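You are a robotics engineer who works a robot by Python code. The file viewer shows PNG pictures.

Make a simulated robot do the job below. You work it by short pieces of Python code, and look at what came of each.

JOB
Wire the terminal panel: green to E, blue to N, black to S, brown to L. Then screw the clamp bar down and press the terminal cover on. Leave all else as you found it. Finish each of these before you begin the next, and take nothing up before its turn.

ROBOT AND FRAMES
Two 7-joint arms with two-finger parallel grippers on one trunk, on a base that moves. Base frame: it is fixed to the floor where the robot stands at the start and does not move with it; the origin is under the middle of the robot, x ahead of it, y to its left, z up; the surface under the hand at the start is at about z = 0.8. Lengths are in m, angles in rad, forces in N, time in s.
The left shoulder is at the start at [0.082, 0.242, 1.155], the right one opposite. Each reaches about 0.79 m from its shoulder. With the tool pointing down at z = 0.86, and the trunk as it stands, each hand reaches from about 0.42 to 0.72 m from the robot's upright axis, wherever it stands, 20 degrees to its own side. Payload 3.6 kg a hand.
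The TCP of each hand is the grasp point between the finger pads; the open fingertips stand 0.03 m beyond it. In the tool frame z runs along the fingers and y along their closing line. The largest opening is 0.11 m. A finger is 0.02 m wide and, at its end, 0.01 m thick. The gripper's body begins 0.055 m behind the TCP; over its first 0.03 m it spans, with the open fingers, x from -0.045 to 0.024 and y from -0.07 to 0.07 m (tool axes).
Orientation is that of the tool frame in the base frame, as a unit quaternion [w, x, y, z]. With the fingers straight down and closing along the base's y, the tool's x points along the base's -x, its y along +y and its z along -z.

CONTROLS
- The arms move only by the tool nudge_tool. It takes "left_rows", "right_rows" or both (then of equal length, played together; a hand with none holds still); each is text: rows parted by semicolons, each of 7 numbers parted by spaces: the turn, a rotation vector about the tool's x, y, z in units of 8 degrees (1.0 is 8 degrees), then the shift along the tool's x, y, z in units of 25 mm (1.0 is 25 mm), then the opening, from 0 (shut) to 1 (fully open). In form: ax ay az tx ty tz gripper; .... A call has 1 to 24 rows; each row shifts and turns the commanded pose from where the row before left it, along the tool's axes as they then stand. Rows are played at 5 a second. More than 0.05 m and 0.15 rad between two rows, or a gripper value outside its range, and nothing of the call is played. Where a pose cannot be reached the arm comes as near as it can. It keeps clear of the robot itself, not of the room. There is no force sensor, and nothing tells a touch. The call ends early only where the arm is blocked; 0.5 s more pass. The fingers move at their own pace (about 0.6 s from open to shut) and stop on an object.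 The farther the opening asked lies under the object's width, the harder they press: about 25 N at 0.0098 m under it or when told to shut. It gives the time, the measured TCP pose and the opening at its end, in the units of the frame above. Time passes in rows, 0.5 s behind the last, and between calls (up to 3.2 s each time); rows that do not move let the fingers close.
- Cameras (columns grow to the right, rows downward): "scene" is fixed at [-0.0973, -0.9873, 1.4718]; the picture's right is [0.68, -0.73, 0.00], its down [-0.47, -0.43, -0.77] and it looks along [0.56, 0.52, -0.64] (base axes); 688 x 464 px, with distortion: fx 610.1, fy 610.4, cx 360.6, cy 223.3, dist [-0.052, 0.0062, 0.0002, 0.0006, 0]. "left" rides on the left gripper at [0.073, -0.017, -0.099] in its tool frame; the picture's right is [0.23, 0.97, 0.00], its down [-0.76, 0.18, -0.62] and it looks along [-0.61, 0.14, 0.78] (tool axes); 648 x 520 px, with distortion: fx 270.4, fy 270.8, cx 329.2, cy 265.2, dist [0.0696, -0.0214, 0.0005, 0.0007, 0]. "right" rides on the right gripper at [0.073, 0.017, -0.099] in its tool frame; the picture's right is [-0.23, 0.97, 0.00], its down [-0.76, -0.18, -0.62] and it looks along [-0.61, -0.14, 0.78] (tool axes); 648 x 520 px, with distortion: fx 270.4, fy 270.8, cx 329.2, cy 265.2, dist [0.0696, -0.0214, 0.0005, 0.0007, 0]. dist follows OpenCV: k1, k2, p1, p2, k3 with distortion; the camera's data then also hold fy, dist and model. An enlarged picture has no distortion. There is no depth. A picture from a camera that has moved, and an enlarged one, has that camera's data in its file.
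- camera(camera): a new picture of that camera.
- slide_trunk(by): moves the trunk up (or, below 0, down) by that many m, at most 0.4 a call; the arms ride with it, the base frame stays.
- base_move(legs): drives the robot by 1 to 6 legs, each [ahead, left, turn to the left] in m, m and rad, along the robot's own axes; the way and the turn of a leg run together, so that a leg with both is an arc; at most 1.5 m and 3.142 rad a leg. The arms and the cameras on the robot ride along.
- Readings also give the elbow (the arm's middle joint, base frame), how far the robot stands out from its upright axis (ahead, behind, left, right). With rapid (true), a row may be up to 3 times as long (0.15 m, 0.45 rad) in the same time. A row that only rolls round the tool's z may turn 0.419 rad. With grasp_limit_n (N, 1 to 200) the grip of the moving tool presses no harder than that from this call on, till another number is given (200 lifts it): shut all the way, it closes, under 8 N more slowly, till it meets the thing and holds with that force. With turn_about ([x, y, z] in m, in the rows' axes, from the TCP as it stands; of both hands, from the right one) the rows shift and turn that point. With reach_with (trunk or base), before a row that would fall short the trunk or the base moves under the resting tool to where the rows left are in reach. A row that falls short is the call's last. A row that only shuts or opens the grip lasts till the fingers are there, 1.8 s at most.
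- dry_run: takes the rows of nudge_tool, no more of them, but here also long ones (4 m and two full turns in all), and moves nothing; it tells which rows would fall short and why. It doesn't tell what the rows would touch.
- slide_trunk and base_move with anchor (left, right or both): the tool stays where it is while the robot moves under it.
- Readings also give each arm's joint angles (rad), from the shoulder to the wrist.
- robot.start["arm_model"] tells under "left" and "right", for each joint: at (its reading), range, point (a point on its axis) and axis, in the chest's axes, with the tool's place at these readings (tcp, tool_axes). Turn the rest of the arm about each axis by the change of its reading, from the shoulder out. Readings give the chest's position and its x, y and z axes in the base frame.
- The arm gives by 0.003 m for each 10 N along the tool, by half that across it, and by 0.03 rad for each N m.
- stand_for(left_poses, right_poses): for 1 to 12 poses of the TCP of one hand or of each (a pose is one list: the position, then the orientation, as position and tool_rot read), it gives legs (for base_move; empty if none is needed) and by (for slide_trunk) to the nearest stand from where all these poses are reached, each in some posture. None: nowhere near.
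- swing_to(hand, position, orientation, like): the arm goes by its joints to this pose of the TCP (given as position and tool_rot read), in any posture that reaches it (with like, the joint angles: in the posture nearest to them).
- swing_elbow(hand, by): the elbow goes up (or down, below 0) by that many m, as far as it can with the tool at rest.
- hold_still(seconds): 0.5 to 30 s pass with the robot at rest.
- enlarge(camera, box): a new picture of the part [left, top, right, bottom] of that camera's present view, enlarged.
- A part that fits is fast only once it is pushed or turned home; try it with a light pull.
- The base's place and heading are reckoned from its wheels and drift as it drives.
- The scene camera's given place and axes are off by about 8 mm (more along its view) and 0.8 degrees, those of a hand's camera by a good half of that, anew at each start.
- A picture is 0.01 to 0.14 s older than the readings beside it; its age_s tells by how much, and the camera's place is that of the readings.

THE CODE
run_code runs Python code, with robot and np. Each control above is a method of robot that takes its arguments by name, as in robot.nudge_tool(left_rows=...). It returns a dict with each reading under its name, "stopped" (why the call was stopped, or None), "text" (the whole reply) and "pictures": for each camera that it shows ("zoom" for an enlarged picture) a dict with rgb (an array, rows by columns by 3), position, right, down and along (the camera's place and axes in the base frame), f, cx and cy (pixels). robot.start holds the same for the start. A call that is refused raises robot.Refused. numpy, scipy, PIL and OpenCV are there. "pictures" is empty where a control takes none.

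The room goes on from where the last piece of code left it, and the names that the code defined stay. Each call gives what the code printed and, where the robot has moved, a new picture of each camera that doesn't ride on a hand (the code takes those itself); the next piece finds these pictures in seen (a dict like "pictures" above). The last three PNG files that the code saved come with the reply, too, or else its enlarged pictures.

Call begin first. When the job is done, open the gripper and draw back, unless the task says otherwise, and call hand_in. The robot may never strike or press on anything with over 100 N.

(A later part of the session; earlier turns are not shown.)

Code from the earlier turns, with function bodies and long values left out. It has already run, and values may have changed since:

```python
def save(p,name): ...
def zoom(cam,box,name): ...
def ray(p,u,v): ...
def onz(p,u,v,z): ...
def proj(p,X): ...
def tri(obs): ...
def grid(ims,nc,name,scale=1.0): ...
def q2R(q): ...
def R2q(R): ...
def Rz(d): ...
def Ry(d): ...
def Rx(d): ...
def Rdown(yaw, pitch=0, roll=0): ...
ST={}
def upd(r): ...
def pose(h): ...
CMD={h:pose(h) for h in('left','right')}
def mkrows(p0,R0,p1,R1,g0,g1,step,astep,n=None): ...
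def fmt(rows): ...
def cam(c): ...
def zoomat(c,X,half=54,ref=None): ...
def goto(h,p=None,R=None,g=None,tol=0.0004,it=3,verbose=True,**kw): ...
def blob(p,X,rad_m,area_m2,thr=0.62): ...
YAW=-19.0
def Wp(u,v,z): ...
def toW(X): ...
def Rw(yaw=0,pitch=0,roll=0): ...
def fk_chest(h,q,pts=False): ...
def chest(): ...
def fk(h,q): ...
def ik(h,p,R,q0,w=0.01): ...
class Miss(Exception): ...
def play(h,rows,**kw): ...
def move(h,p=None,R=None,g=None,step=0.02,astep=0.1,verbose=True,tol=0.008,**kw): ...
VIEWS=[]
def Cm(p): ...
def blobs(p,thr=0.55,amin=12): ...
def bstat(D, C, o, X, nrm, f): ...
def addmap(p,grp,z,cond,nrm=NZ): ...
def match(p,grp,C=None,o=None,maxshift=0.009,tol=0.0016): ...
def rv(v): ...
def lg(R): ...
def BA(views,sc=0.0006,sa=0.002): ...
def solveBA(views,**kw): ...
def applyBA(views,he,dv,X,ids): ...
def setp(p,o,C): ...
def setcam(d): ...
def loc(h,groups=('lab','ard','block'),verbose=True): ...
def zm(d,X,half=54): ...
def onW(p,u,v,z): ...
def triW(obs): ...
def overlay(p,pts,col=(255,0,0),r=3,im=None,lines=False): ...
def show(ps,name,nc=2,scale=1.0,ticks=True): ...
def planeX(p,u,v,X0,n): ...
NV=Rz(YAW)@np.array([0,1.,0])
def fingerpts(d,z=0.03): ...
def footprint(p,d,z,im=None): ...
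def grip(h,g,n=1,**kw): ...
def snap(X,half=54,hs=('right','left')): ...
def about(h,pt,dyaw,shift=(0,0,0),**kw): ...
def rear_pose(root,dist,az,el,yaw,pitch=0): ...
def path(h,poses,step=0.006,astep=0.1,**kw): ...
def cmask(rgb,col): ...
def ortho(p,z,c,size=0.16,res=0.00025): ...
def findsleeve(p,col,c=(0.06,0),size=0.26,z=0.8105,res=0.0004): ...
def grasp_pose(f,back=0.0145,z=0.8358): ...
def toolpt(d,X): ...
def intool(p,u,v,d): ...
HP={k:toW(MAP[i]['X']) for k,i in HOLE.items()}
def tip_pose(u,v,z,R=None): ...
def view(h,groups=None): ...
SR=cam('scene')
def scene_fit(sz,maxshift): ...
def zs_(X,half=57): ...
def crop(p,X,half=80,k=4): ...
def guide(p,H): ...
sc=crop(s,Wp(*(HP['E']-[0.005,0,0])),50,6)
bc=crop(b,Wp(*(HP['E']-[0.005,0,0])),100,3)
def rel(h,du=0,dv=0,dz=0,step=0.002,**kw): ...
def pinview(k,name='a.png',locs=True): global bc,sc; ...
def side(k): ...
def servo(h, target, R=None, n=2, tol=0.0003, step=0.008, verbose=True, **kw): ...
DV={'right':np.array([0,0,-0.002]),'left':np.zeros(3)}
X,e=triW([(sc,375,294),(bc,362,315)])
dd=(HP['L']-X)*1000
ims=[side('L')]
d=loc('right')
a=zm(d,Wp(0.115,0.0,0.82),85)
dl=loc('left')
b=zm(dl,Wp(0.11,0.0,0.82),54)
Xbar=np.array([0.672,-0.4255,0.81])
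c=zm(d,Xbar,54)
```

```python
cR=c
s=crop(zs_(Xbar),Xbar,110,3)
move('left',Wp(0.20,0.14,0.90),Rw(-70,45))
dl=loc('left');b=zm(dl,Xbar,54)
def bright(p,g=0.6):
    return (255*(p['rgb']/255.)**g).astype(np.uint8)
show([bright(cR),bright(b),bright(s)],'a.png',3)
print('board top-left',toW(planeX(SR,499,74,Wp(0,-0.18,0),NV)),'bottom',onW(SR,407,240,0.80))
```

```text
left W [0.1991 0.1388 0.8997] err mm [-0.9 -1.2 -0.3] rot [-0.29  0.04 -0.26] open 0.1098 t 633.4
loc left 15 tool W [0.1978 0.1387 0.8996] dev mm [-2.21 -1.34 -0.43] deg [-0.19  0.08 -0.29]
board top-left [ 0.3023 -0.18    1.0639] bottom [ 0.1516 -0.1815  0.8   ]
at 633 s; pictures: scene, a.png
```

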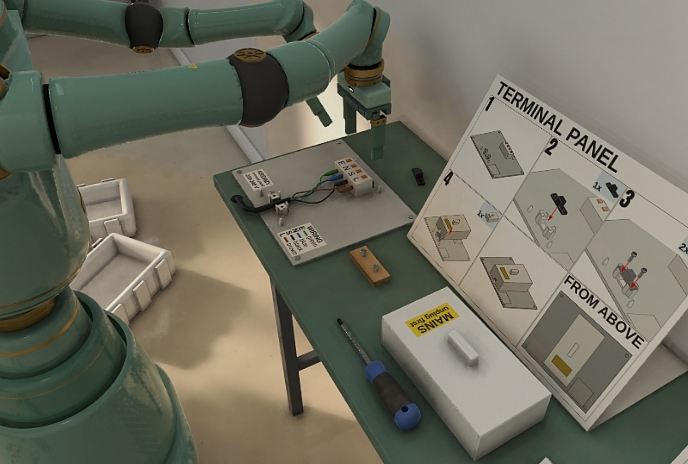

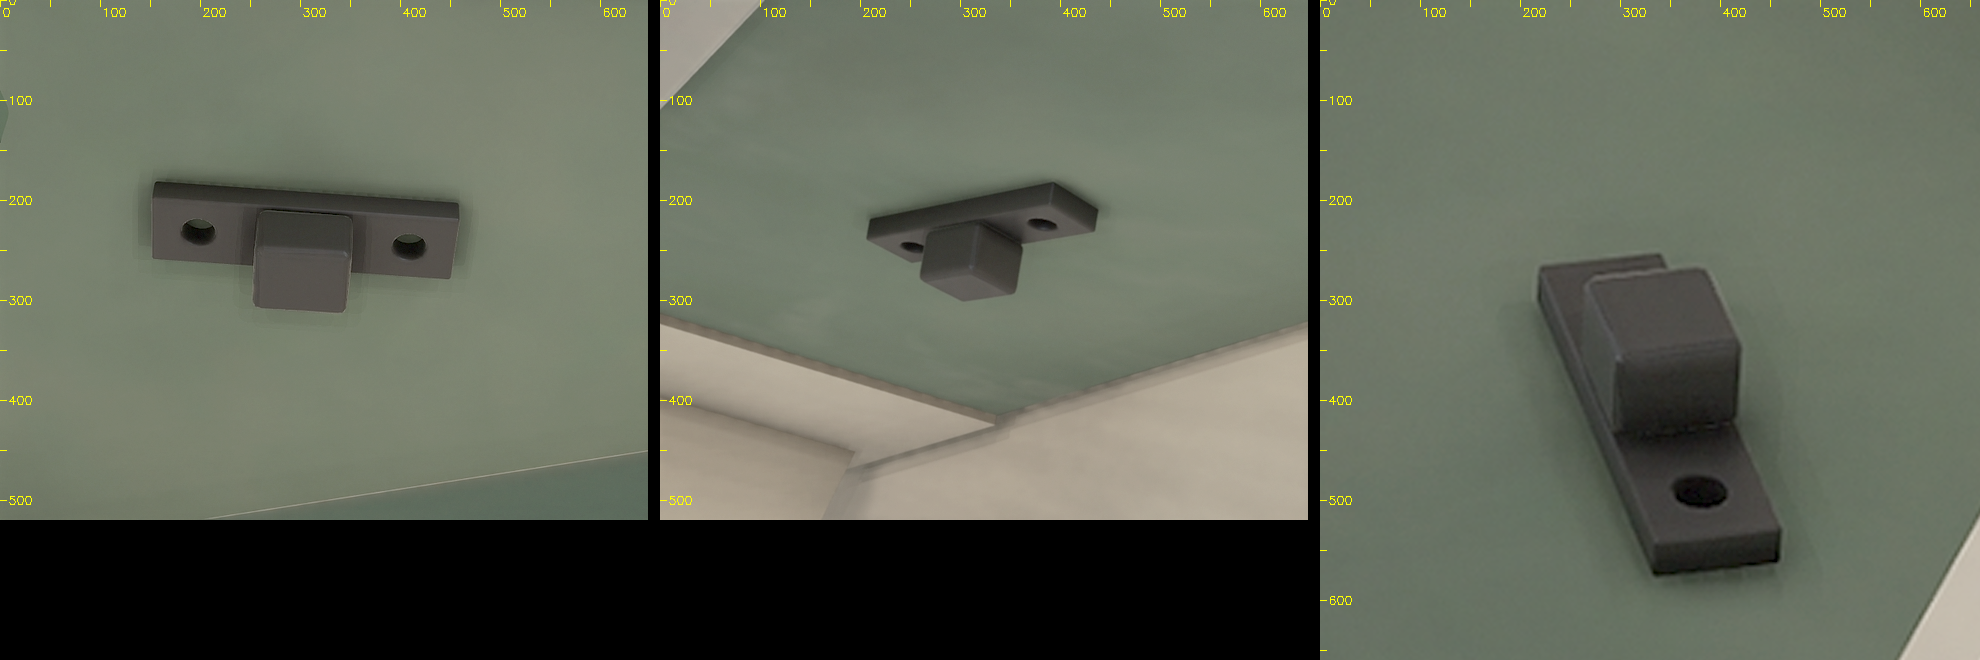

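```python
h1=triW([(cR,198,232),(s,380,491),(b,252,247)]);h2=triW([(cR,409,247),(b,383,225)]);print(h1,h2)
K=[triW([(cR,*u1),(s,*u2)]) for u1,u2 in[((254,249),(296,356)),((254,306),(420,344)),((351,256),(267,279)),((345,312),(386,268))]]
for k in K: print(k)
for u1,u2 in [((153,196),(333,543)),((153,259),(461,529)),((459,217),(219,267)),((451,278),(343,254)),((156,182),(335,576))]: print('flange',triW([(cR,*u1),(s,*u2)]))
kc=np.mean([k[0] for k in K],0);dv=h2[0]-h1[0];ybar=np.degrees(np.arctan2(-dv[0],dv[1]));print(kc,ybar,np.linalg.norm(dv))
# posts from the calibration views
P=[v for v in VIEWS if 'post' in v]
show([overlay(VIEWS[k]['post'],[Wp(-0.0045,0.0165,0.8227),Wp(-0.0045,-0.0205,0.8227)],r=2) for k in(1,2,4,8)],'a.png',2)
for pit in(0,10,20):
    Rg=Rw(ybar,pit);gp=Wp(kc[0],kc[1],0.809)-Rg@np.array([0,0,0.03])
    rows=mkrows(*CMD['right'],gp+[0,0,0.04],Rg,1,1,0.03,0.1)+mkrows(gp+[0,0,0.04],Rg,gp,Rg,1,1,0.03,0.1)
    print(pit,robot.dry_run(right_rows=fmt(rows))['text'])
```

```text
(array([ 0.2594, -0.0576,  0.8049]), array([0.22, 0.16, 0.18])) (array([ 0.2711, -0.0235,  0.805 ]), array([0.2, 0.2]))
(array([ 0.2561, -0.0458,  0.8159]), array([0.03, 0.03]))
(array([ 0.269 , -0.0497,  0.8152]), array([0.17, 0.17]))
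(array([ 0.262 , -0.0312,  0.815 ]), array([0.05, 0.05]))
(array([ 0.2742, -0.0354,  0.8147]), array([0.02, 0.02]))
flange (array([ 0.2506, -0.0625,  0.8043]), array([0.05, 0.05]))
flange (array([ 0.2637, -0.0669,  0.8043]), array([0.09, 0.09]))
flange (array([ 0.2673, -0.014 ,  0.8041]), array([0.16, 0.16]))
flange (array([ 0.2806, -0.0182,  0.804 ]), array([0.06, 0.06]))
flange (array([ 0.2511, -0.0626,  0.7999]), array([0.02, 0.02]))
[ 0.2653 -0.0405  0.8152] -18.936804455271293 0.036070884780516545
0 right hand would fall short: row 2, 3, 4, 5 (row 2: the arm is stretched; short by 0.019 m and 0.052 rad; the last pose is in reach with the trunk moved by -0.15 m; with reach_with the robot looks for a place from which the rows are in reach)
10 right hand would fall short: row 3, 4, 6 (row 3: the arm is stretched; short by 0.023 m and 0.07 rad; the last pose is in reach with the trunk moved by -0.2 m; with reach_with the robot looks for a place from which the rows are in reach)
20 right hand would fall short: row 7 (row 7: the arm is stretched; short by 0.02 m and 0.0 rad; the last pose is in reach with the trunk moved by -0.1 m; with reach_with the robot looks for a place from which the rows are in reach)
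at 633 s; pictures: scene, a.png
```

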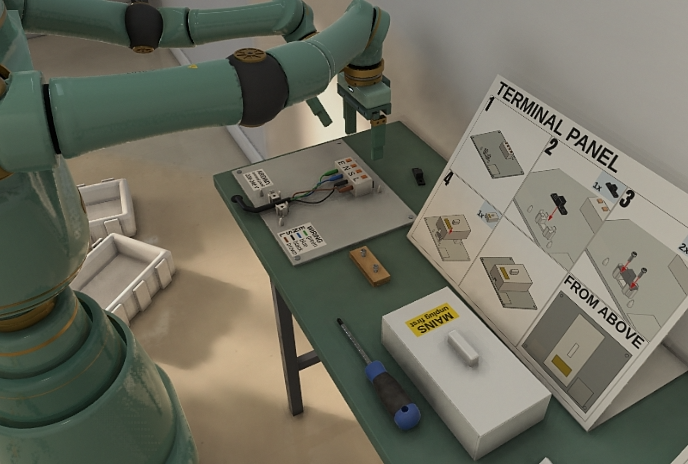

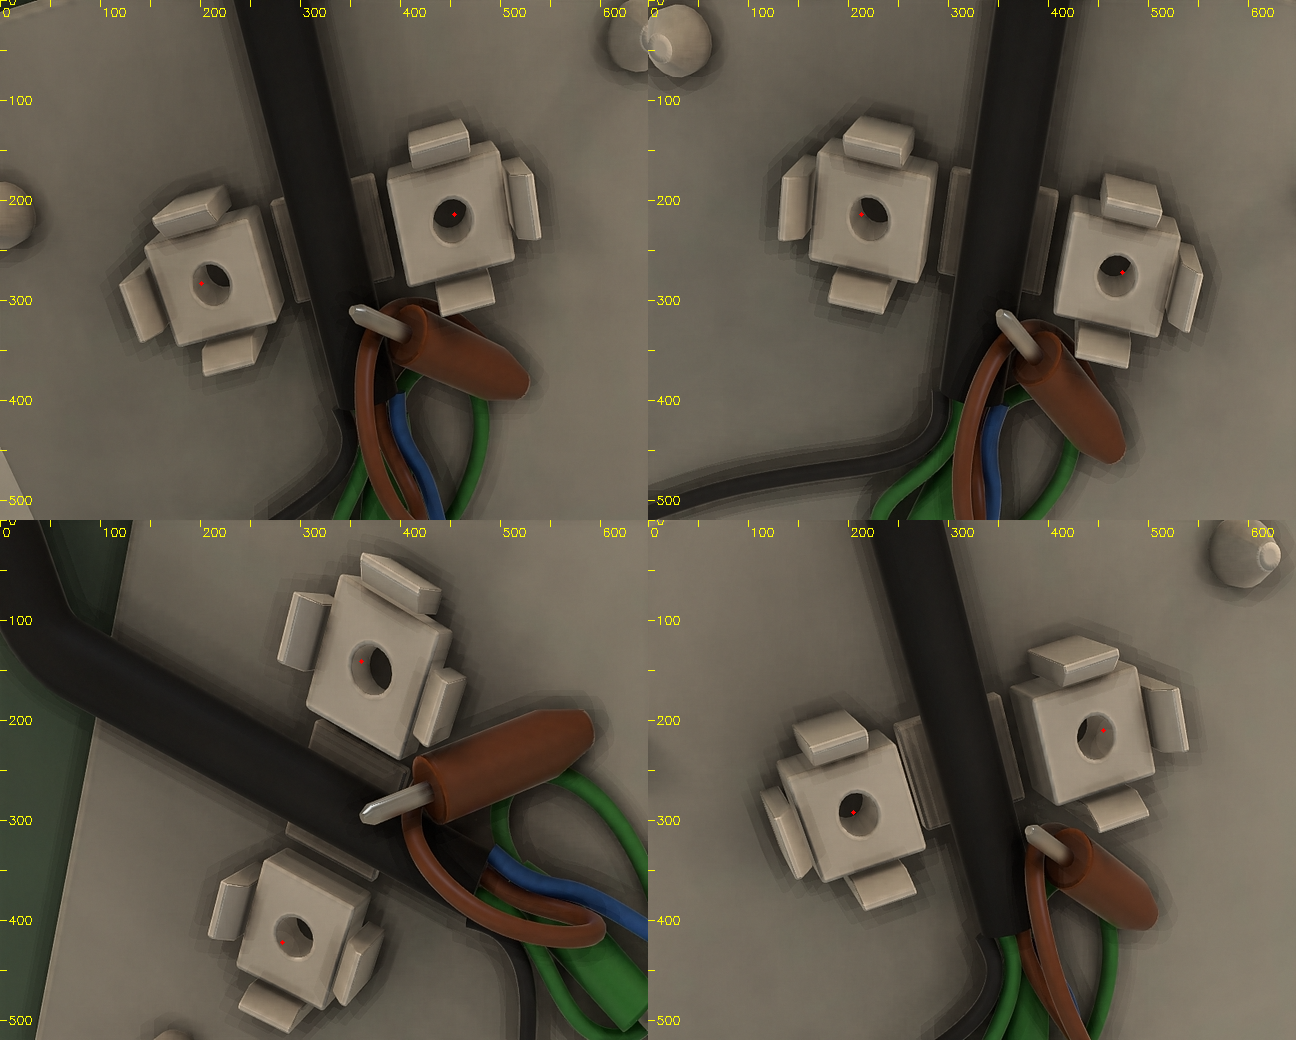

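```python
PR=triW([(VIEWS[k]['post'],*u) for k,u in zip((1,2,4,8),[(211,284),(221,218),(294,416),(211,293)])])
PL=triW([(VIEWS[k]['post'],*u) for k,u in zip((1,2,4,8),[(453,220),(470,275),(371,148),(448,215)])]);print(PR,PL)
move('left',Wp(0.05,0.22,0.92),Rw(-80,40))
move('right',Wp(0.14,-0.02,0.93),Rw(-10,0),g=0.3)
r=upd(robot.slide_trunk(by=-0.16,anchor='both'));print(r['text'])
print(pose('right')[0]-CMD['right'][0],pose('left')[0]-CMD['left'][0])
for pit in(0,10):
    Rg=Rw(ybar,pit);gp=Wp(kc[0],kc[1],0.806)-Rg@np.array([0,0,0.03])
    rows=mkrows(*CMD['right'],gp+[0,0,0.04],Rg,1,1,0.03,0.1)+mkrows(gp+[0,0,0.04],Rg,gp,Rg,1,1,0.03,0.1)
    print(pit,robot.dry_run(right_rows=fmt(rows))['text'])
```

```text
(array([-0.0036, -0.0196,  0.82  ]), array([0.03, 0.05, 0.04, 0.07])) (array([-0.0035,  0.0162,  0.8198]), array([0.07, 0.06, 0.07, 0.08]))
left W [0.0492 0.219  0.9178] err mm [-0.8 -1.  -2.2] rot [-0.4  -0.01 -0.  ] open 0.1098 t 635.7
right W [ 0.1391 -0.0183  0.9311] err mm [-0.9  1.7  1.1] rot [ 0.01 -0.11 -0.07] open 0.05 t 636.8
time_s: 639.9
left_position: [0.5505, -0.1131, 0.9191]
left_tool_rot: [0.223, 0.713, 0.61, -0.263]
left_opening: 0.1098
left_joint angles: [1.567, 0.853, -0.866, 2.08, 2.217, -1.635, 0.255]
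left_elbow: [0.5161, 0.2583, 0.9315]
right_position: [0.5564, -0.3668, 0.9325]
right_tool_rot: [0.0, 0.251, 0.968, 0.0]
right_opening: 0.0338
right_joint angles: [2.236, 0.428, -1.611, 1.436, 2.536, -2.084, 1.902]
right_elbow: [0.3181, -0.5257, 1.0798]
trunk travel left (down, up): [-0.114, 0.649]
robot x, y, heading: [0.0235, -0.0613, -0.329]
stands out: [0.66, 0.318, 0.538, 0.411]
chest position: [0.1441, -0.103, 1.0013]
chest axes: [[0.8829, -0.3024, -0.3591], [0.324, 0.9461, -0.0001], [0.3398, -0.1163, 0.9333]]
[-0.0015  0.0017  0.0025] [-0.0004 -0.0008 -0.0009]
0 every row is in reach
10 every row is in reach
at 640 s; pictures: scene
```

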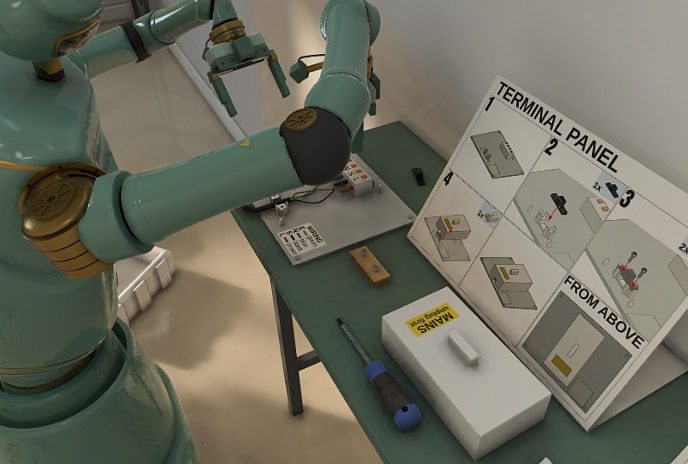

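```python
POST={'R':np.array([-0.0036,-0.0196,0.820]),'L':np.array([-0.0035,0.0162,0.820])}
Rg=Rw(ybar,0)
d=loc('right');DV['right']=d['dev'].copy()
move('right',Wp(0.21,-0.03,0.90),Rg)
d=loc('right')
move('right',Wp(kc[0],kc[1],0.862)-Rz(YAW)@d['dev'],Rg)
d=loc('right');a=zm(d,Wp(*kc),70)
s=crop(zs_(Wp(*kc)),Wp(*kc),110,3)
im=footprint(a,d,0.815,bright(a));overlay(a,[Wp(*k[0]) for k in K],(0,255,255),2,im)
im2=footprint(s,d,0.832,bright(s))
show([im,im2,d['raw']],'a.png',3)
```

```text
loc right 11 tool W [ 0.1386 -0.0188  0.9312] dev mm [-1.43  1.19  1.22] deg [ 0.06  0.06 -0.03]
right W [ 0.2083 -0.0302  0.9008] err mm [-1.7 -0.2  0.8] rot [ 0.23  0.23 -0.13] open 0.0338 t 641.1
loc right 3 tool W [ 0.2075 -0.0294  0.9004] dev mm [-2.49  0.62  0.44] deg [ 0.05  0.17 -0.1 ]
right W [ 0.2674 -0.0401  0.8623] err mm [-0.4  1.   0.7] rot [ 0.11  0.11 -0.24] open 0.0338 t 642.6
loc right 0 tool W [ 0.2678 -0.0411  0.8616] dev mm [0. 0. 0.] deg [0. 0. 0.]
at 643 s; pictures: scene, a.png
```

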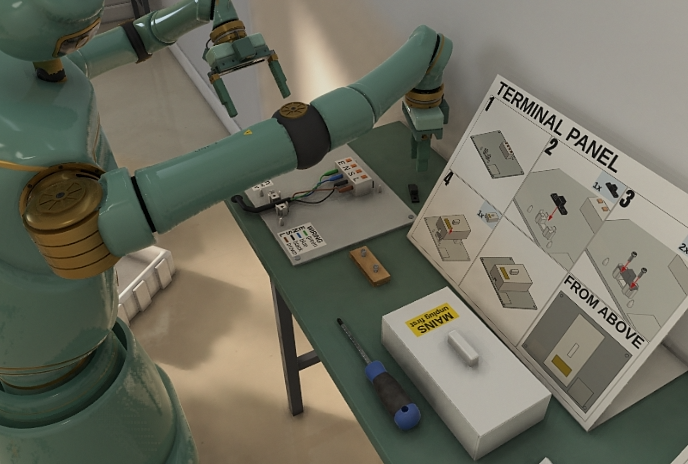

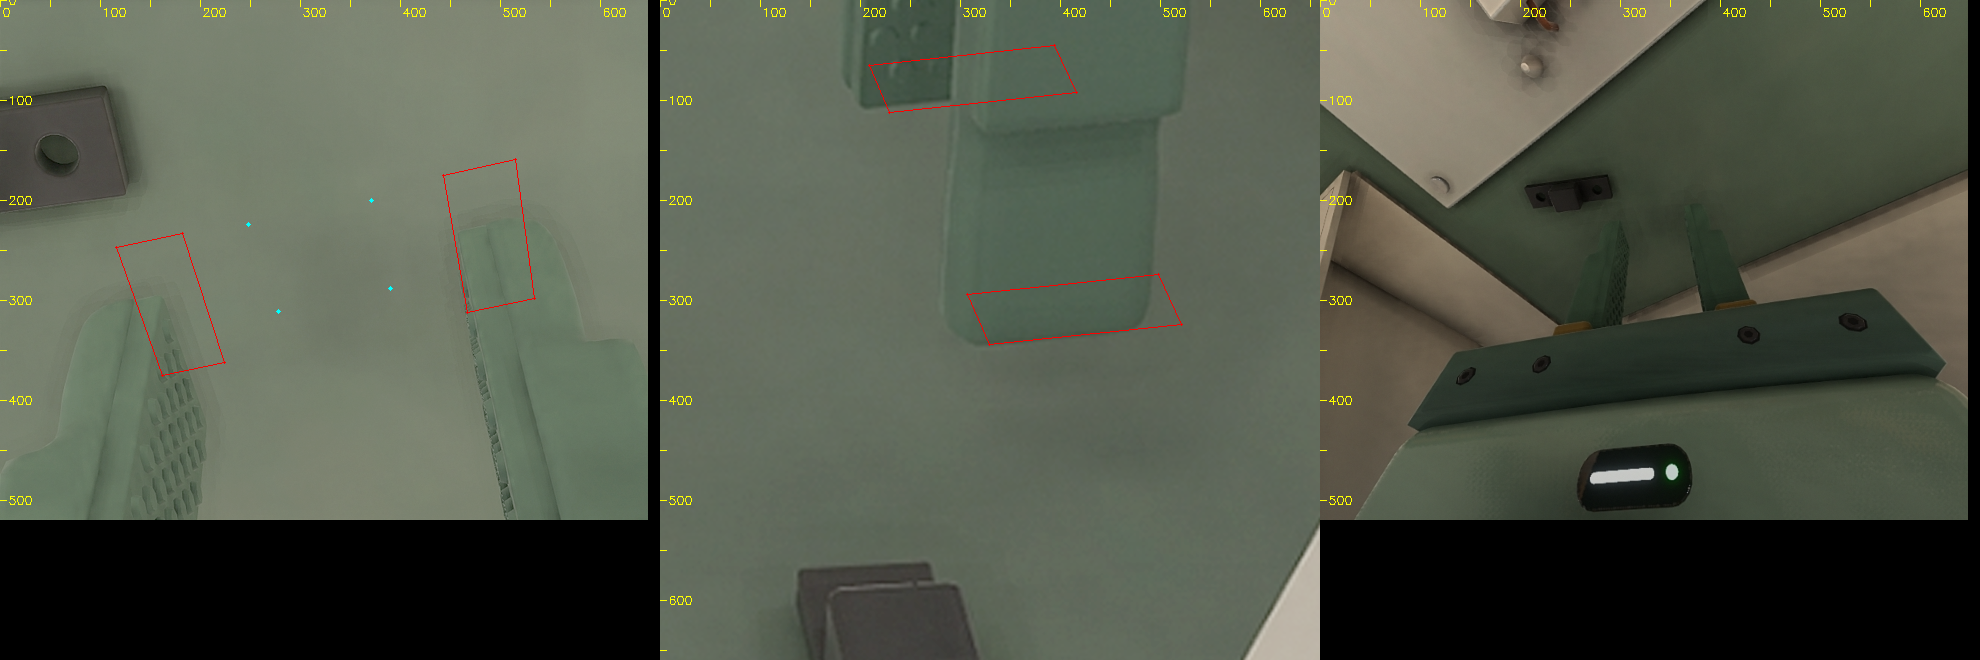

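```python
Xb=onz(d['raw'],249,198,0.81);print(toW(Xb))
move('right',Wp(0.21,-0.06,0.89),Rw(-19))
d=loc('right');a=zm(d,Xb,54);s=crop(zs_(Xb),Xb,110,3)
upd(robot.hold_still(seconds=2))
s2=crop(zs_(Xb),Xb,110,3)
show([bright(a),bright(s),bright(s2)],'a.png',3)
```

```text
[ 0.2326 -0.0805  0.81  ]
right W [ 0.2111 -0.06    0.8891] err mm [ 1.1 -0.  -0.9] rot [-0.   -0.11 -0.07] open 0.0338 t 643.8
loc right 0 tool W [ 0.21 -0.06  0.89] dev mm [0. 0. 0.] deg [0. 0. 0.]
at 646 s; pictures: scene, a.png
```

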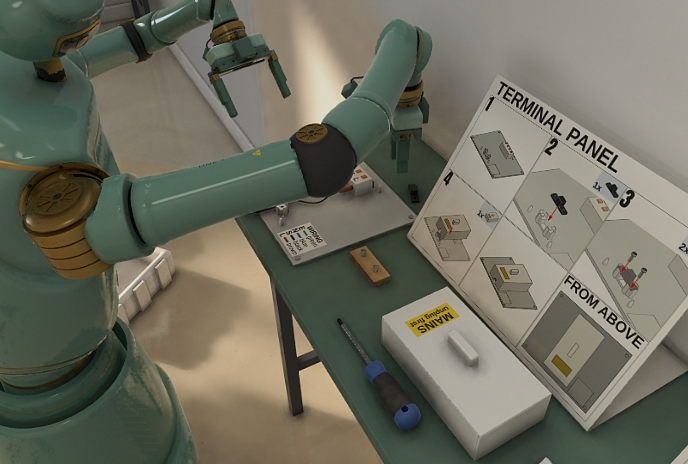

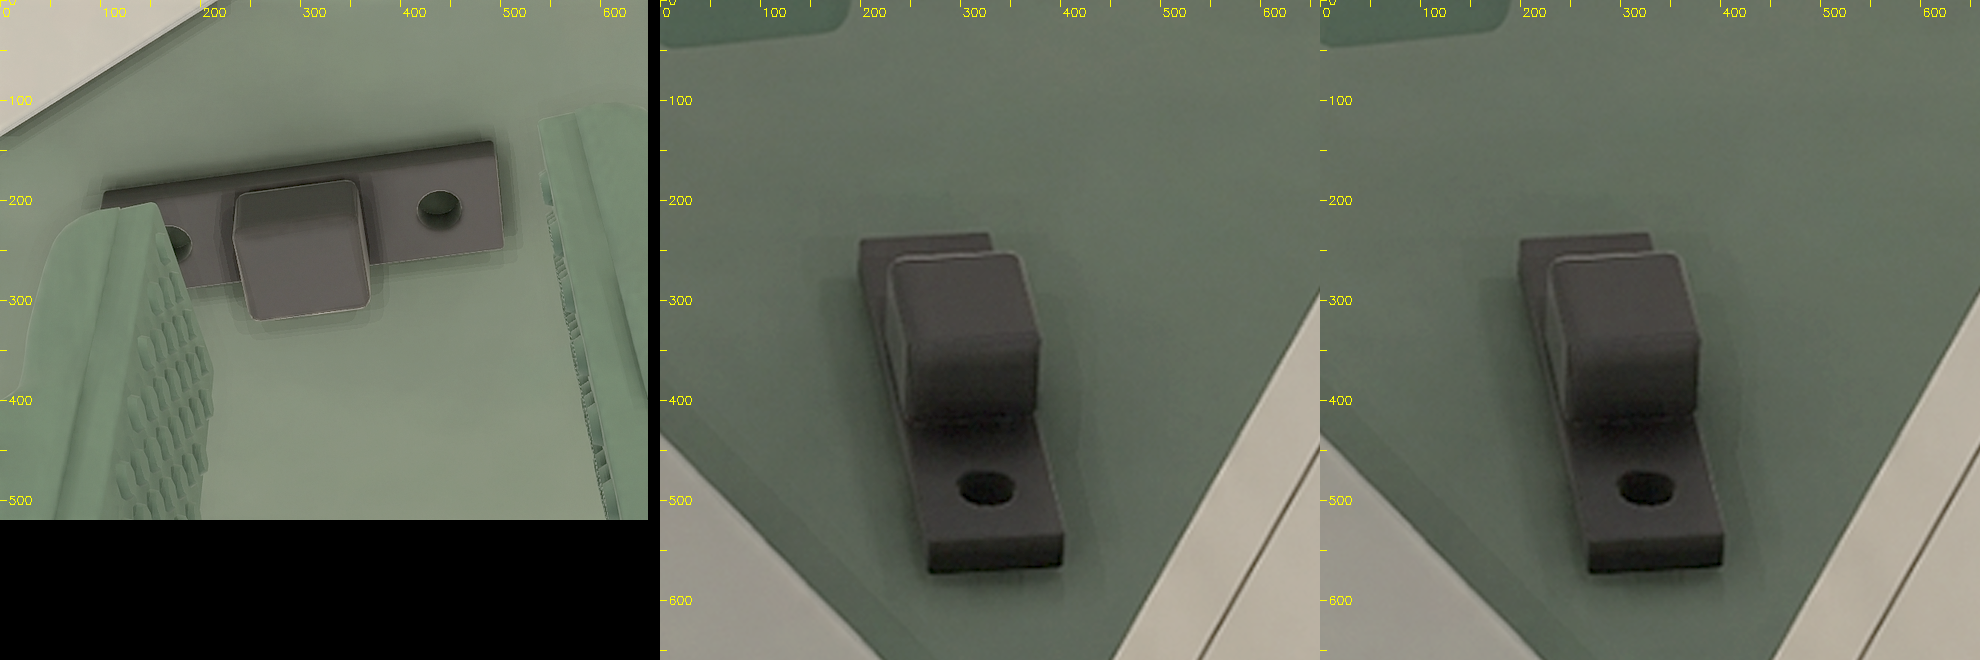

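```python
F=[onW(s,*u,0.8043) for u in[(269,540),(403,533),(199,241),(330,233)]];print(np.array(F))
Kn=[onW(s,*u,0.8152) for u in[(249,343),(380,335),(228,259),(358,252)]]
kc=np.mean(F,0);dv=(F[2]+F[3]-F[0]-F[1]);ybar=np.degrees(np.arctan2(-dv[0],dv[1]));print(kc,np.mean(Kn,0),ybar)
Ka=np.array([onW(a,*u,0.8152) for u in[(234,233),(357,217),(253,321),(371,306)]]);print('hand cam',Ka.mean(0),onW(a,439,210,0.8043))
e1=onW(a,105,191,0.8);e2=onW(a,493,141,0.8);print(np.degrees(np.arctan2(-(e2-e1)[0],(e2-e1)[1])))
kh=Ka.mean(0)
move('right',Wp(kh[0],kh[1],0.855),Rw(ybar))
d=loc('right');a=zm(d,Wp(*kh),60);s=crop(zs_(Wp(*kh)),Wp(*kh),110,3)
show([footprint(a,d,0.815,bright(a)),bright(s),d['raw']],'a.png',3)
```

```text
[[ 0.2126 -0.1006  0.8043]
 [ 0.2249 -0.1063  0.8043]
 [ 0.2335 -0.0542  0.8043]
 [ 0.2461 -0.0597  0.8043]]
[ 0.2293 -0.0802  0.8043] [ 0.2293 -0.08    0.8152] -24.41493852256138
hand cam [ 0.23   -0.0816  0.8152] [ 0.2373 -0.0655  0.8043]
-24.26456842723029
right W [ 0.2297 -0.0821  0.8548] err mm [-0.2 -0.5 -0.2] rot [-0.11  0.01 -0.02] open 0.0338 t 646.8
loc right 0 tool W [ 0.23   -0.0816  0.855 ] dev mm [0. 0. 0.] deg [0. 0. 0.]
at 647 s; pictures: scene, a.png
```

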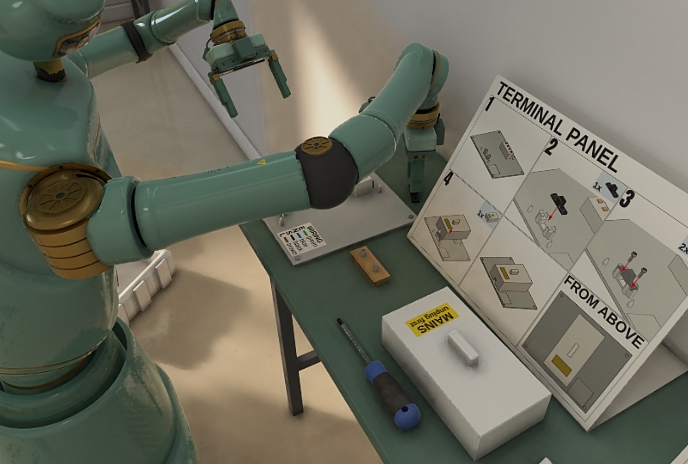

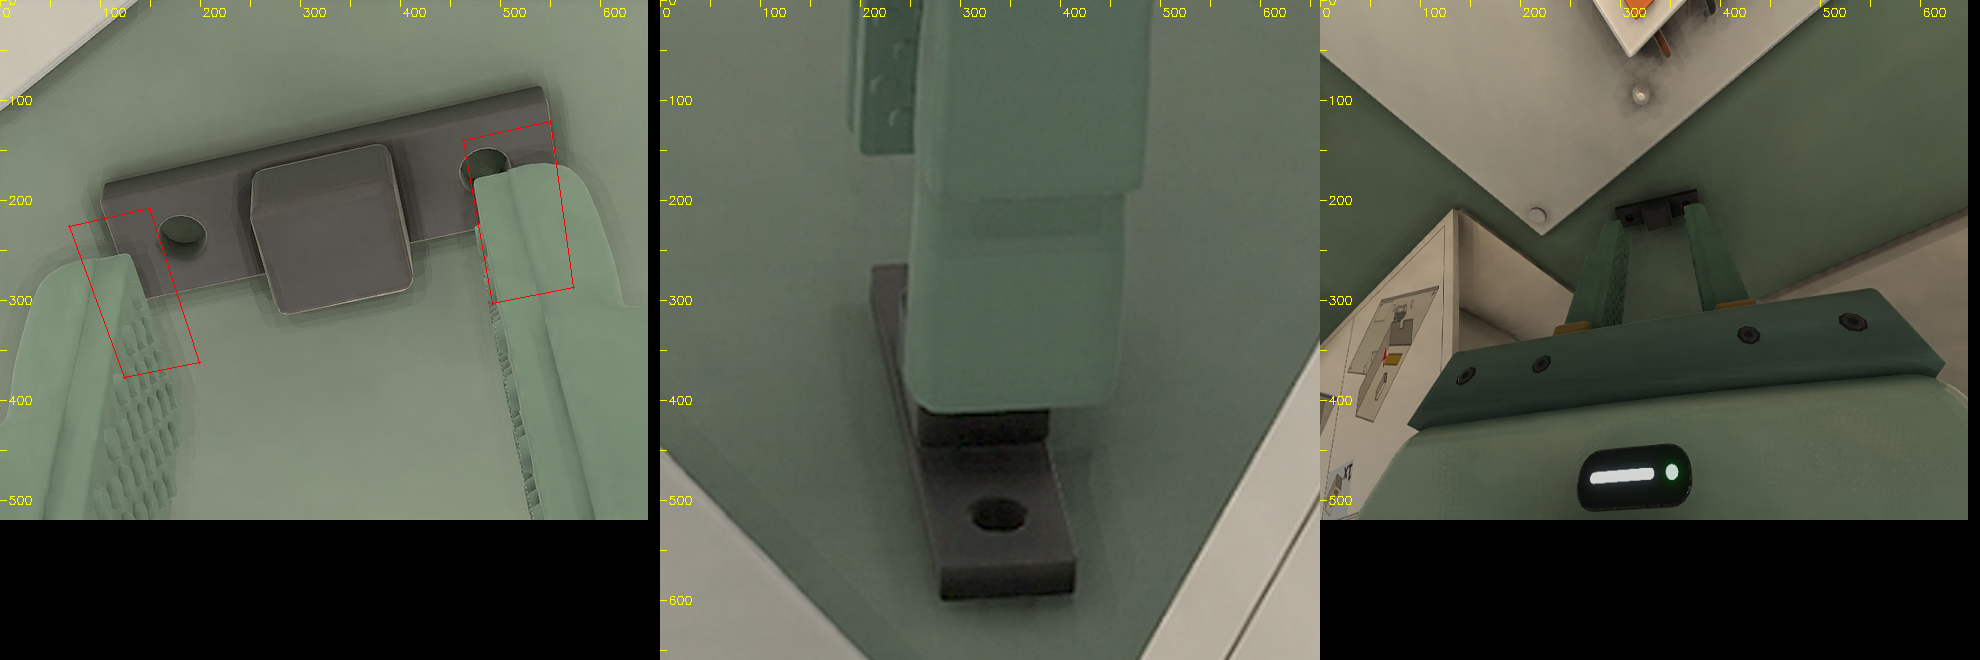

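```python
move('right',Wp(kh[0],kh[1],0.8378),step=0.005,g=0.24)
grip('right',0.0,3)
d=loc('right');a=zm(d,Wp(*kh),60)
rel('right',0,0,30,step=0.006)
move('right',Wp(0.16,-0.04,0.90),Rw(-10))
move('right',Wp(0.06,-0.002,0.89),Rw(0))
r=upd(robot.slide_trunk(by=0.16,anchor='both'));print(r['stopped'],ST['chest position'],ST['right_elbow'],ST['left_elbow'])
d=loc('right');p,R=d['tool'];b=zm(d,p+R@np.array([0,0,0.033]),60)
show([bright(a),bright(b),d['raw']],'a.png',3)
```

```text
right W [ 0.2279 -0.0805  0.8396] err mm [-2.1  1.1  1.8] rot [-0.11  0.01 -0.02] open 0.0267 t 647.8
open 0.0152
loc right 0 tool W [ 0.23   -0.0816  0.8378] dev mm [0. 0. 0.] deg [0. 0. 0.]
right W [ 0.1587 -0.0403  0.9002] err mm [-1.3 -0.3  0.2] rot [-0.11 -0.12 -0.29] open 0.0152 t 652.3
right W [ 0.059  -0.0009  0.8892] err mm [-1.   1.1 -0.8] rot [ 0.23  0.04 -0.23] open 0.0152 t 653.9
None [0.0817, -0.0804, 1.1607] [0.2659, -0.5054, 1.1194] [0.4314, 0.2544, 1.016]
loc right 25 tool W [0.0587 0.0001 0.8884] dev mm [-1.28  2.06 -1.64] deg [ 0.16 -0.   -0.13]
at 657 s; pictures: scene, a.png
```

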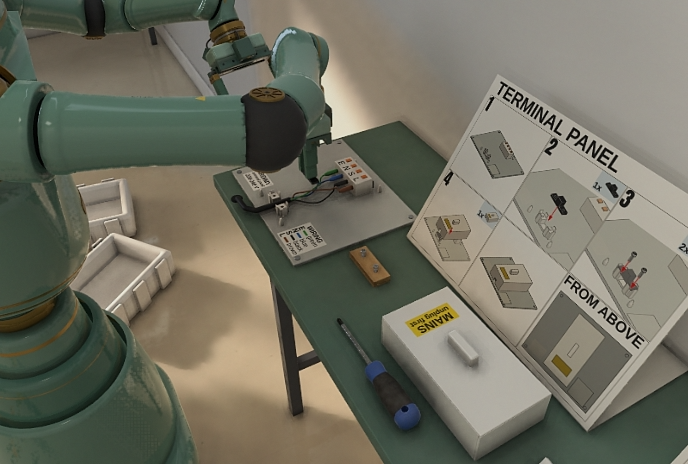

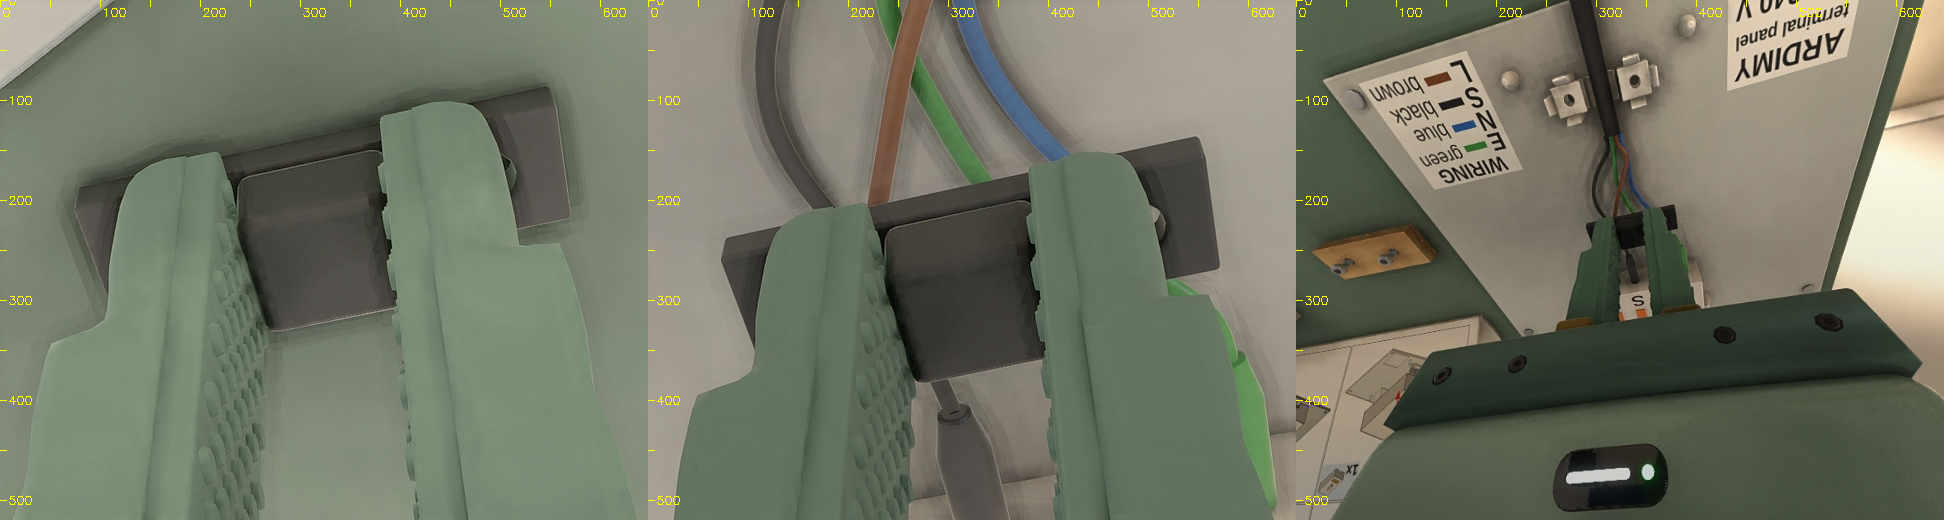

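```python
PC=(POST['R']+POST['L'])/2
DV['right']=d['dev'].copy()
move('left',Wp(0.0,0.20,0.89),Rw(-90,50))
d=servo('right',Wp(PC[0],PC[1],0.820+0.012+0.038),Rw(0))
move('left',Wp(0.015,0.15,0.88),Rw(-90,52))
d=loc('right');dl=loc('left')
X=Wp(PC[0],PC[1],0.828)
a=zm(d,X,70);b=zm(dl,X,54);s=crop(zs_(X),X,110,3)
show([bright(a),bright(b),bright(s)],'a.png',3)
```

```text
left W [-0.0003  0.2001  0.8903] err mm [-0.3  0.1  0.3] rot [0.06 0.05 0.04] open 0.1098 t 658.0
servo right 32 [-0.0031 -0.002   0.8701] err [ 0.45 -0.26  0.11] dev [-0.1  1.2  0.4] deg [ 0.15 -0.03 -0.19]
left W [0.0163 0.1474 0.8782] err mm [ 1.3 -2.6 -1.8] rot [ 0.06 -0.09  0.03] open 0.1098 t 661.8
loc right 32 tool W [-0.0034 -0.0015  0.8706] dev mm [-0.41  1.6   0.85] deg [ 0.16 -0.06 -0.17]
loc left 15 tool W [0.0157 0.1483 0.8788] dev mm [ 0.74 -1.68 -1.16] deg [0.15 0.06 0.02]
at 662 s; pictures: scene, a.png
```

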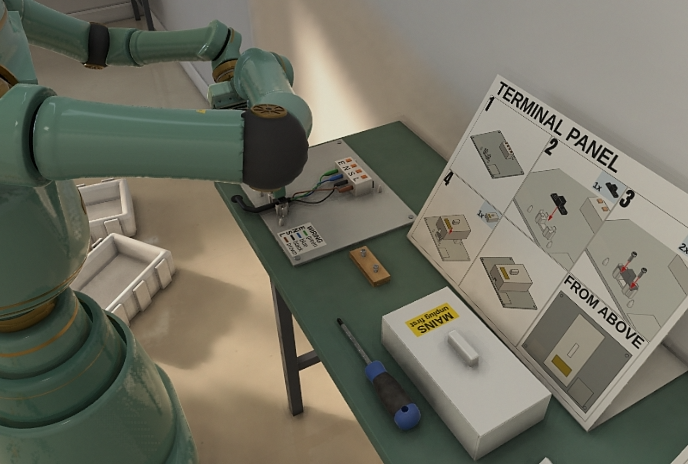

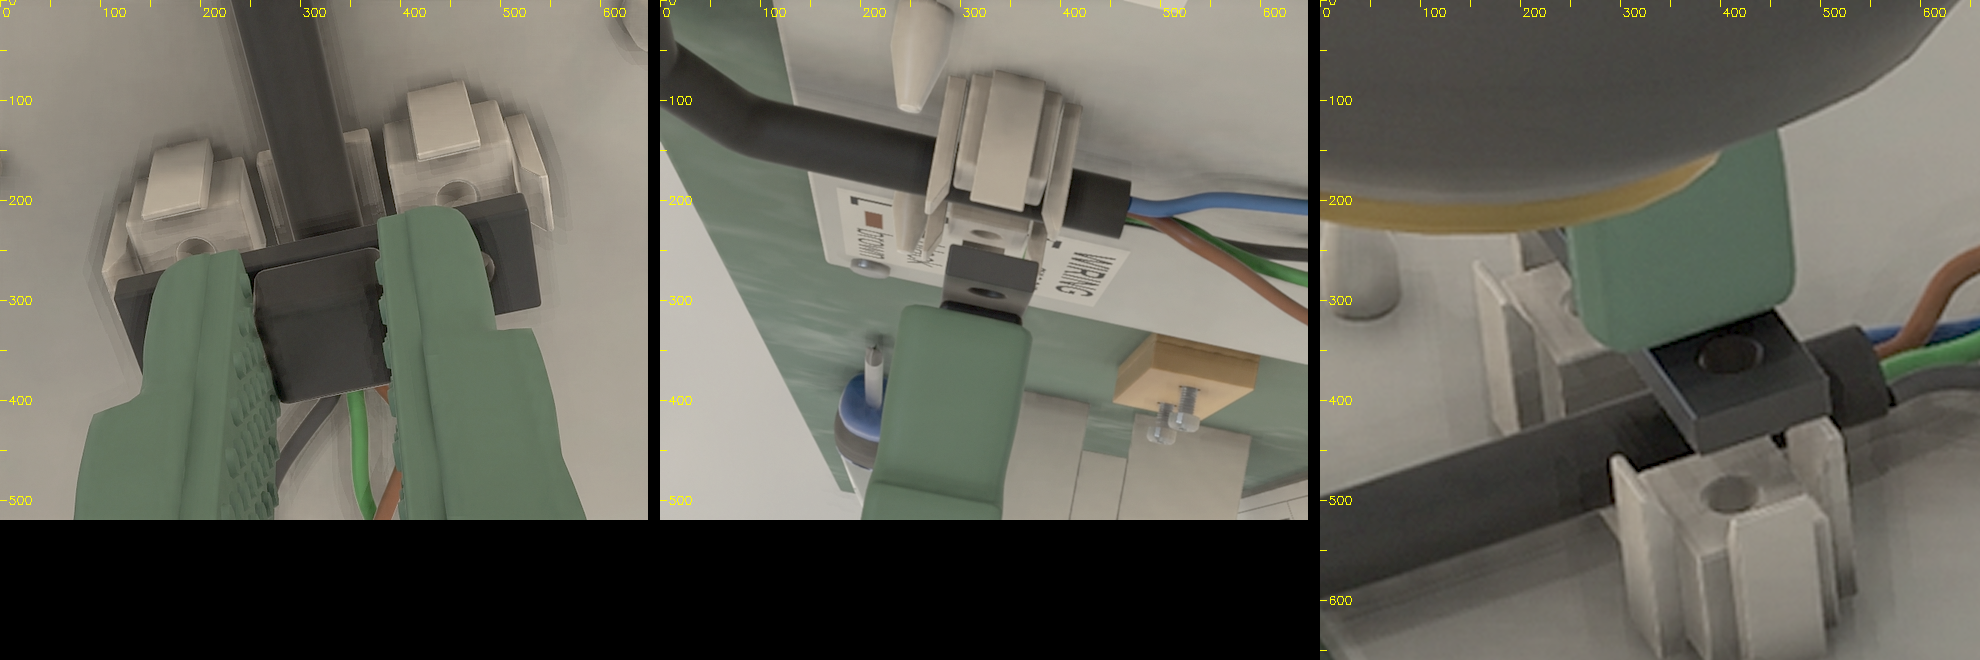

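```python
c1=triW([(a,526,193),(b,291,244)]);c2=triW([(a,542,305),(b,374,289)]);c3=triW([(a,118,281),(s,380,452)]);c4=triW([(a,115,299),(s,378,420)])
for c in(c1,c2,c3,c4):print(c)
print('hole R',onW(s,410,355,c4[0][2]),'hole L',onW(b,327,291,c2[0][2]))
```

```text
(array([-0.0088,  0.0241,  0.8325]), array([0.02, 0.02]))
(array([0.0047, 0.0238, 0.8365]), array([0.04, 0.04]))
(array([-0.0089, -0.0275,  0.8325]), array([0.02, 0.02]))
(array([-0.0087, -0.0276,  0.8364]), array([0.06, 0.06]))
hole R [-0.002  -0.0197  0.8364] hole L [-0.0021  0.0148  0.8365]
at 662 s; pictures: none, as the robot has not moved
```

```python
rel('right',-1.5,0,-4);d=loc('right');ims=[bright(zm(dl,X,54))]
for dz in(-5,-2.5,-1.5):
    rel('right',0,0,dz,step=0.0015);d=loc('right')
    ims.append(bright(zm(dl,X,54)))
s=crop(zs_(X),X,85,3);a=zm(d,X,70)
show(ims+[bright(s),bright(a)],'a.png',3)
```

```text
loc right 32 tool W [-0.0049 -0.0014  0.867 ] dev mm [-0.48  1.74  1.28] deg [ 0.16 -0.04 -0.17]
loc right 32 tool W [-0.0044 -0.0018  0.8609] dev mm [0.05 1.3  0.21] deg [ 0.17 -0.07 -0.19]
loc right 32 tool W [-0.0045 -0.0015  0.8591] dev mm [-0.02  1.6   0.84] deg [ 0.16 -0.06 -0.21]
loc right 32 tool W [-0.0044 -0.0011  0.8585] dev mm [0.04 2.01 1.77] deg [ 0.28 -0.1  -0.17]
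at 665 s; pictures: scene, a.png
```

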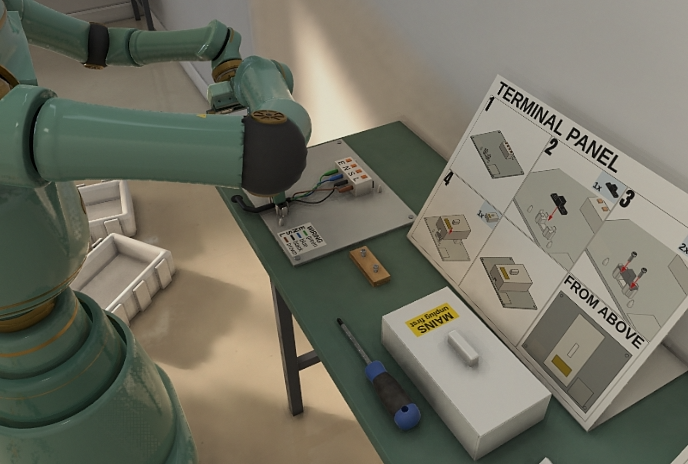

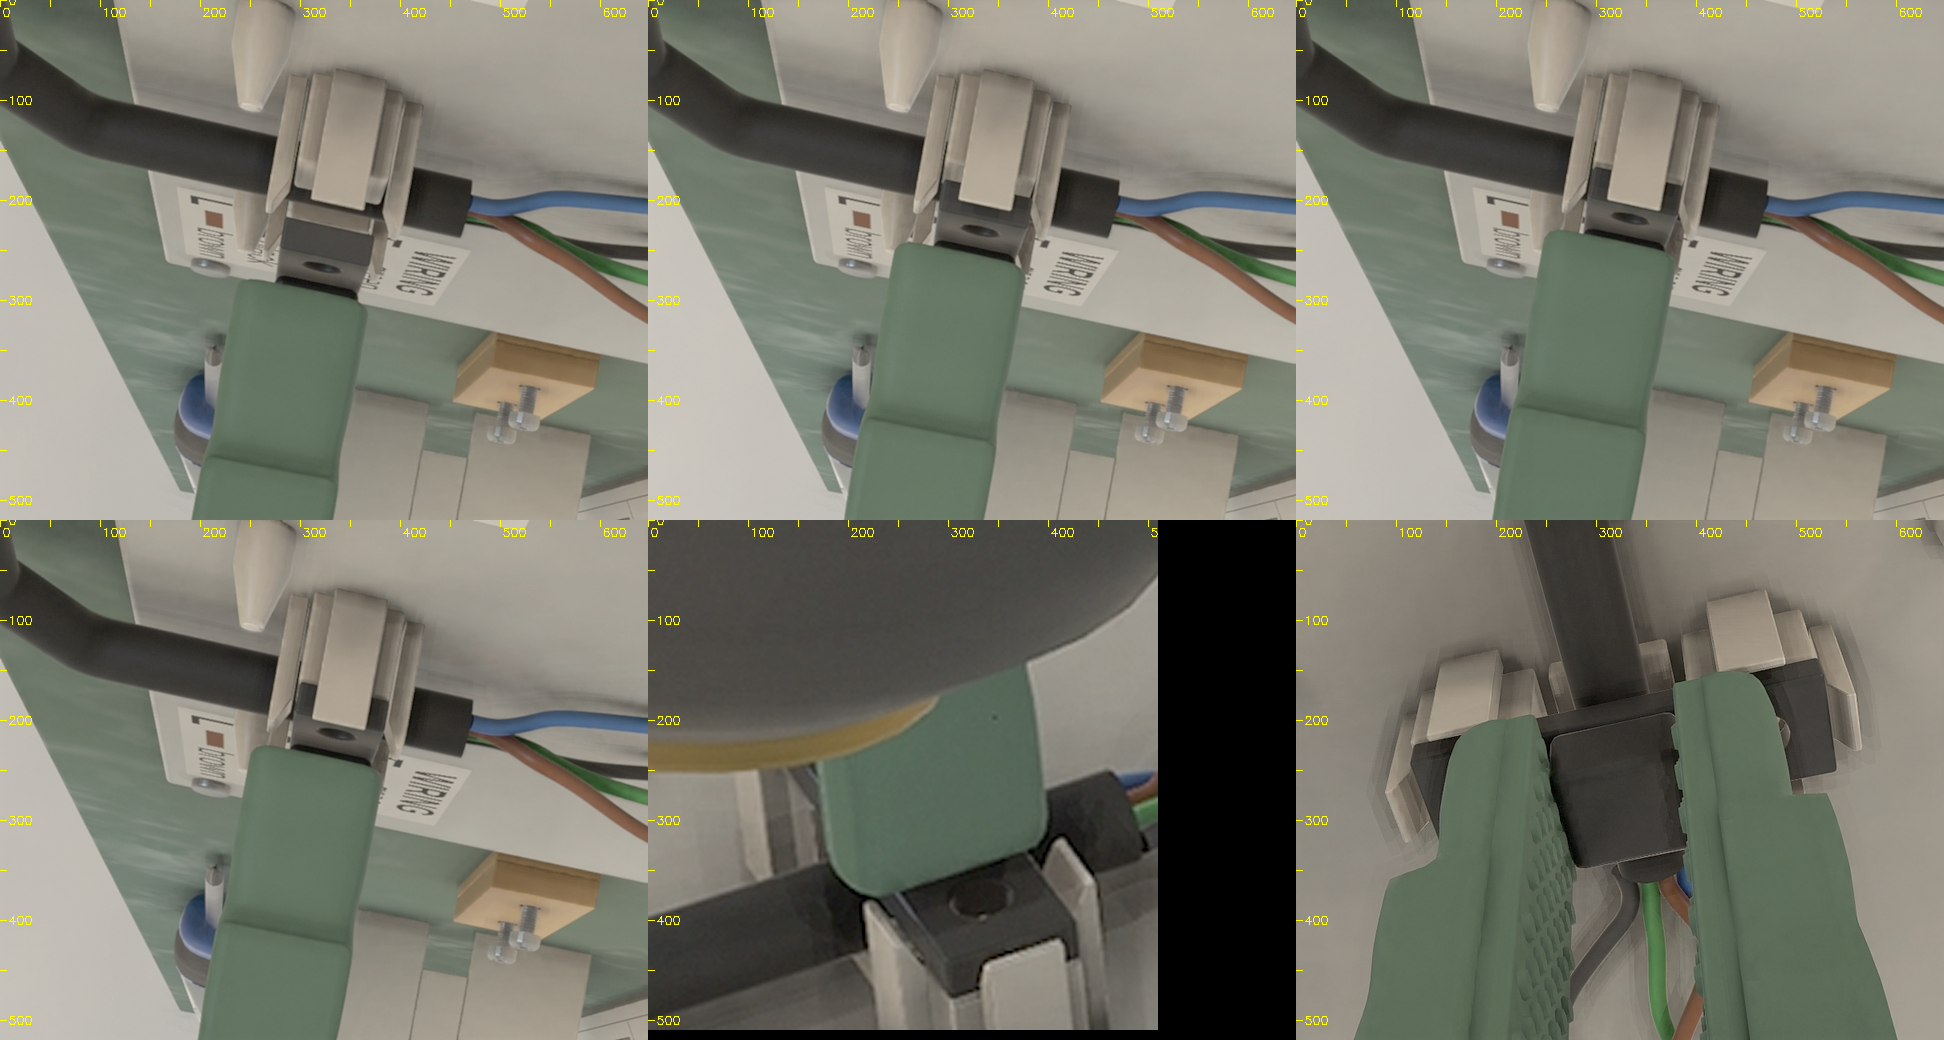

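```python
rel('right',0,0,-0.5)
grip('right',0.2,2)
rel('right',0,0,25,step=0.006)
move('right',Wp(0.065,-0.012,0.885),Rw(0),g=0.5)
d=loc('right');a=zm(d,Wp(PC[0],PC[1],0.824),60)
dl=loc('left');b=zm(dl,Wp(PC[0],PC[1],0.824),54)
ia=overlay(a,[Wp(p[0],p[1],0.8243) for p in POST.values()],r=1,im=bright(a))
move('right',Wp(0.085,-0.17,0.875),Rw(0),g=0.5)
d=loc('right');Xs=Wp(0.058,-0.205,0.82);c=zm(d,Xs,70)
s=crop(zs_(Xs),Xs,110,3);dS1=d;cS1=c;sS1=s
show([ia,bright(b),bright(c,0.8),bright(s,0.8)],'a.png',2)
```

```text
open 0.0221
right W [ 0.0649 -0.0104  0.8846] err mm [-0.1  1.6 -0.4] rot [-0.08  0.45 -0.11] open 0.0552 t 668.3
loc right 28 tool W [ 0.0644 -0.0097  0.8845] dev mm [-0.65  2.25 -0.53] deg [-0.17  0.32 -0.16]
loc left 13 tool W [0.0157 0.1484 0.879 ] dev mm [ 0.67 -1.6  -0.97] deg [0.21 0.01 0.06]
right W [ 0.0845 -0.1703  0.8766] err mm [-0.5 -0.3  1.6] rot [-0.15  0.21 -0.23] open 0.0552 t 670.4
loc right 7 tool W [ 0.0842 -0.1683  0.8758] dev mm [-0.82  1.68  0.75] deg [ 0.07  0.17 -0.16]
at 670 s; pictures: scene, a.png
```

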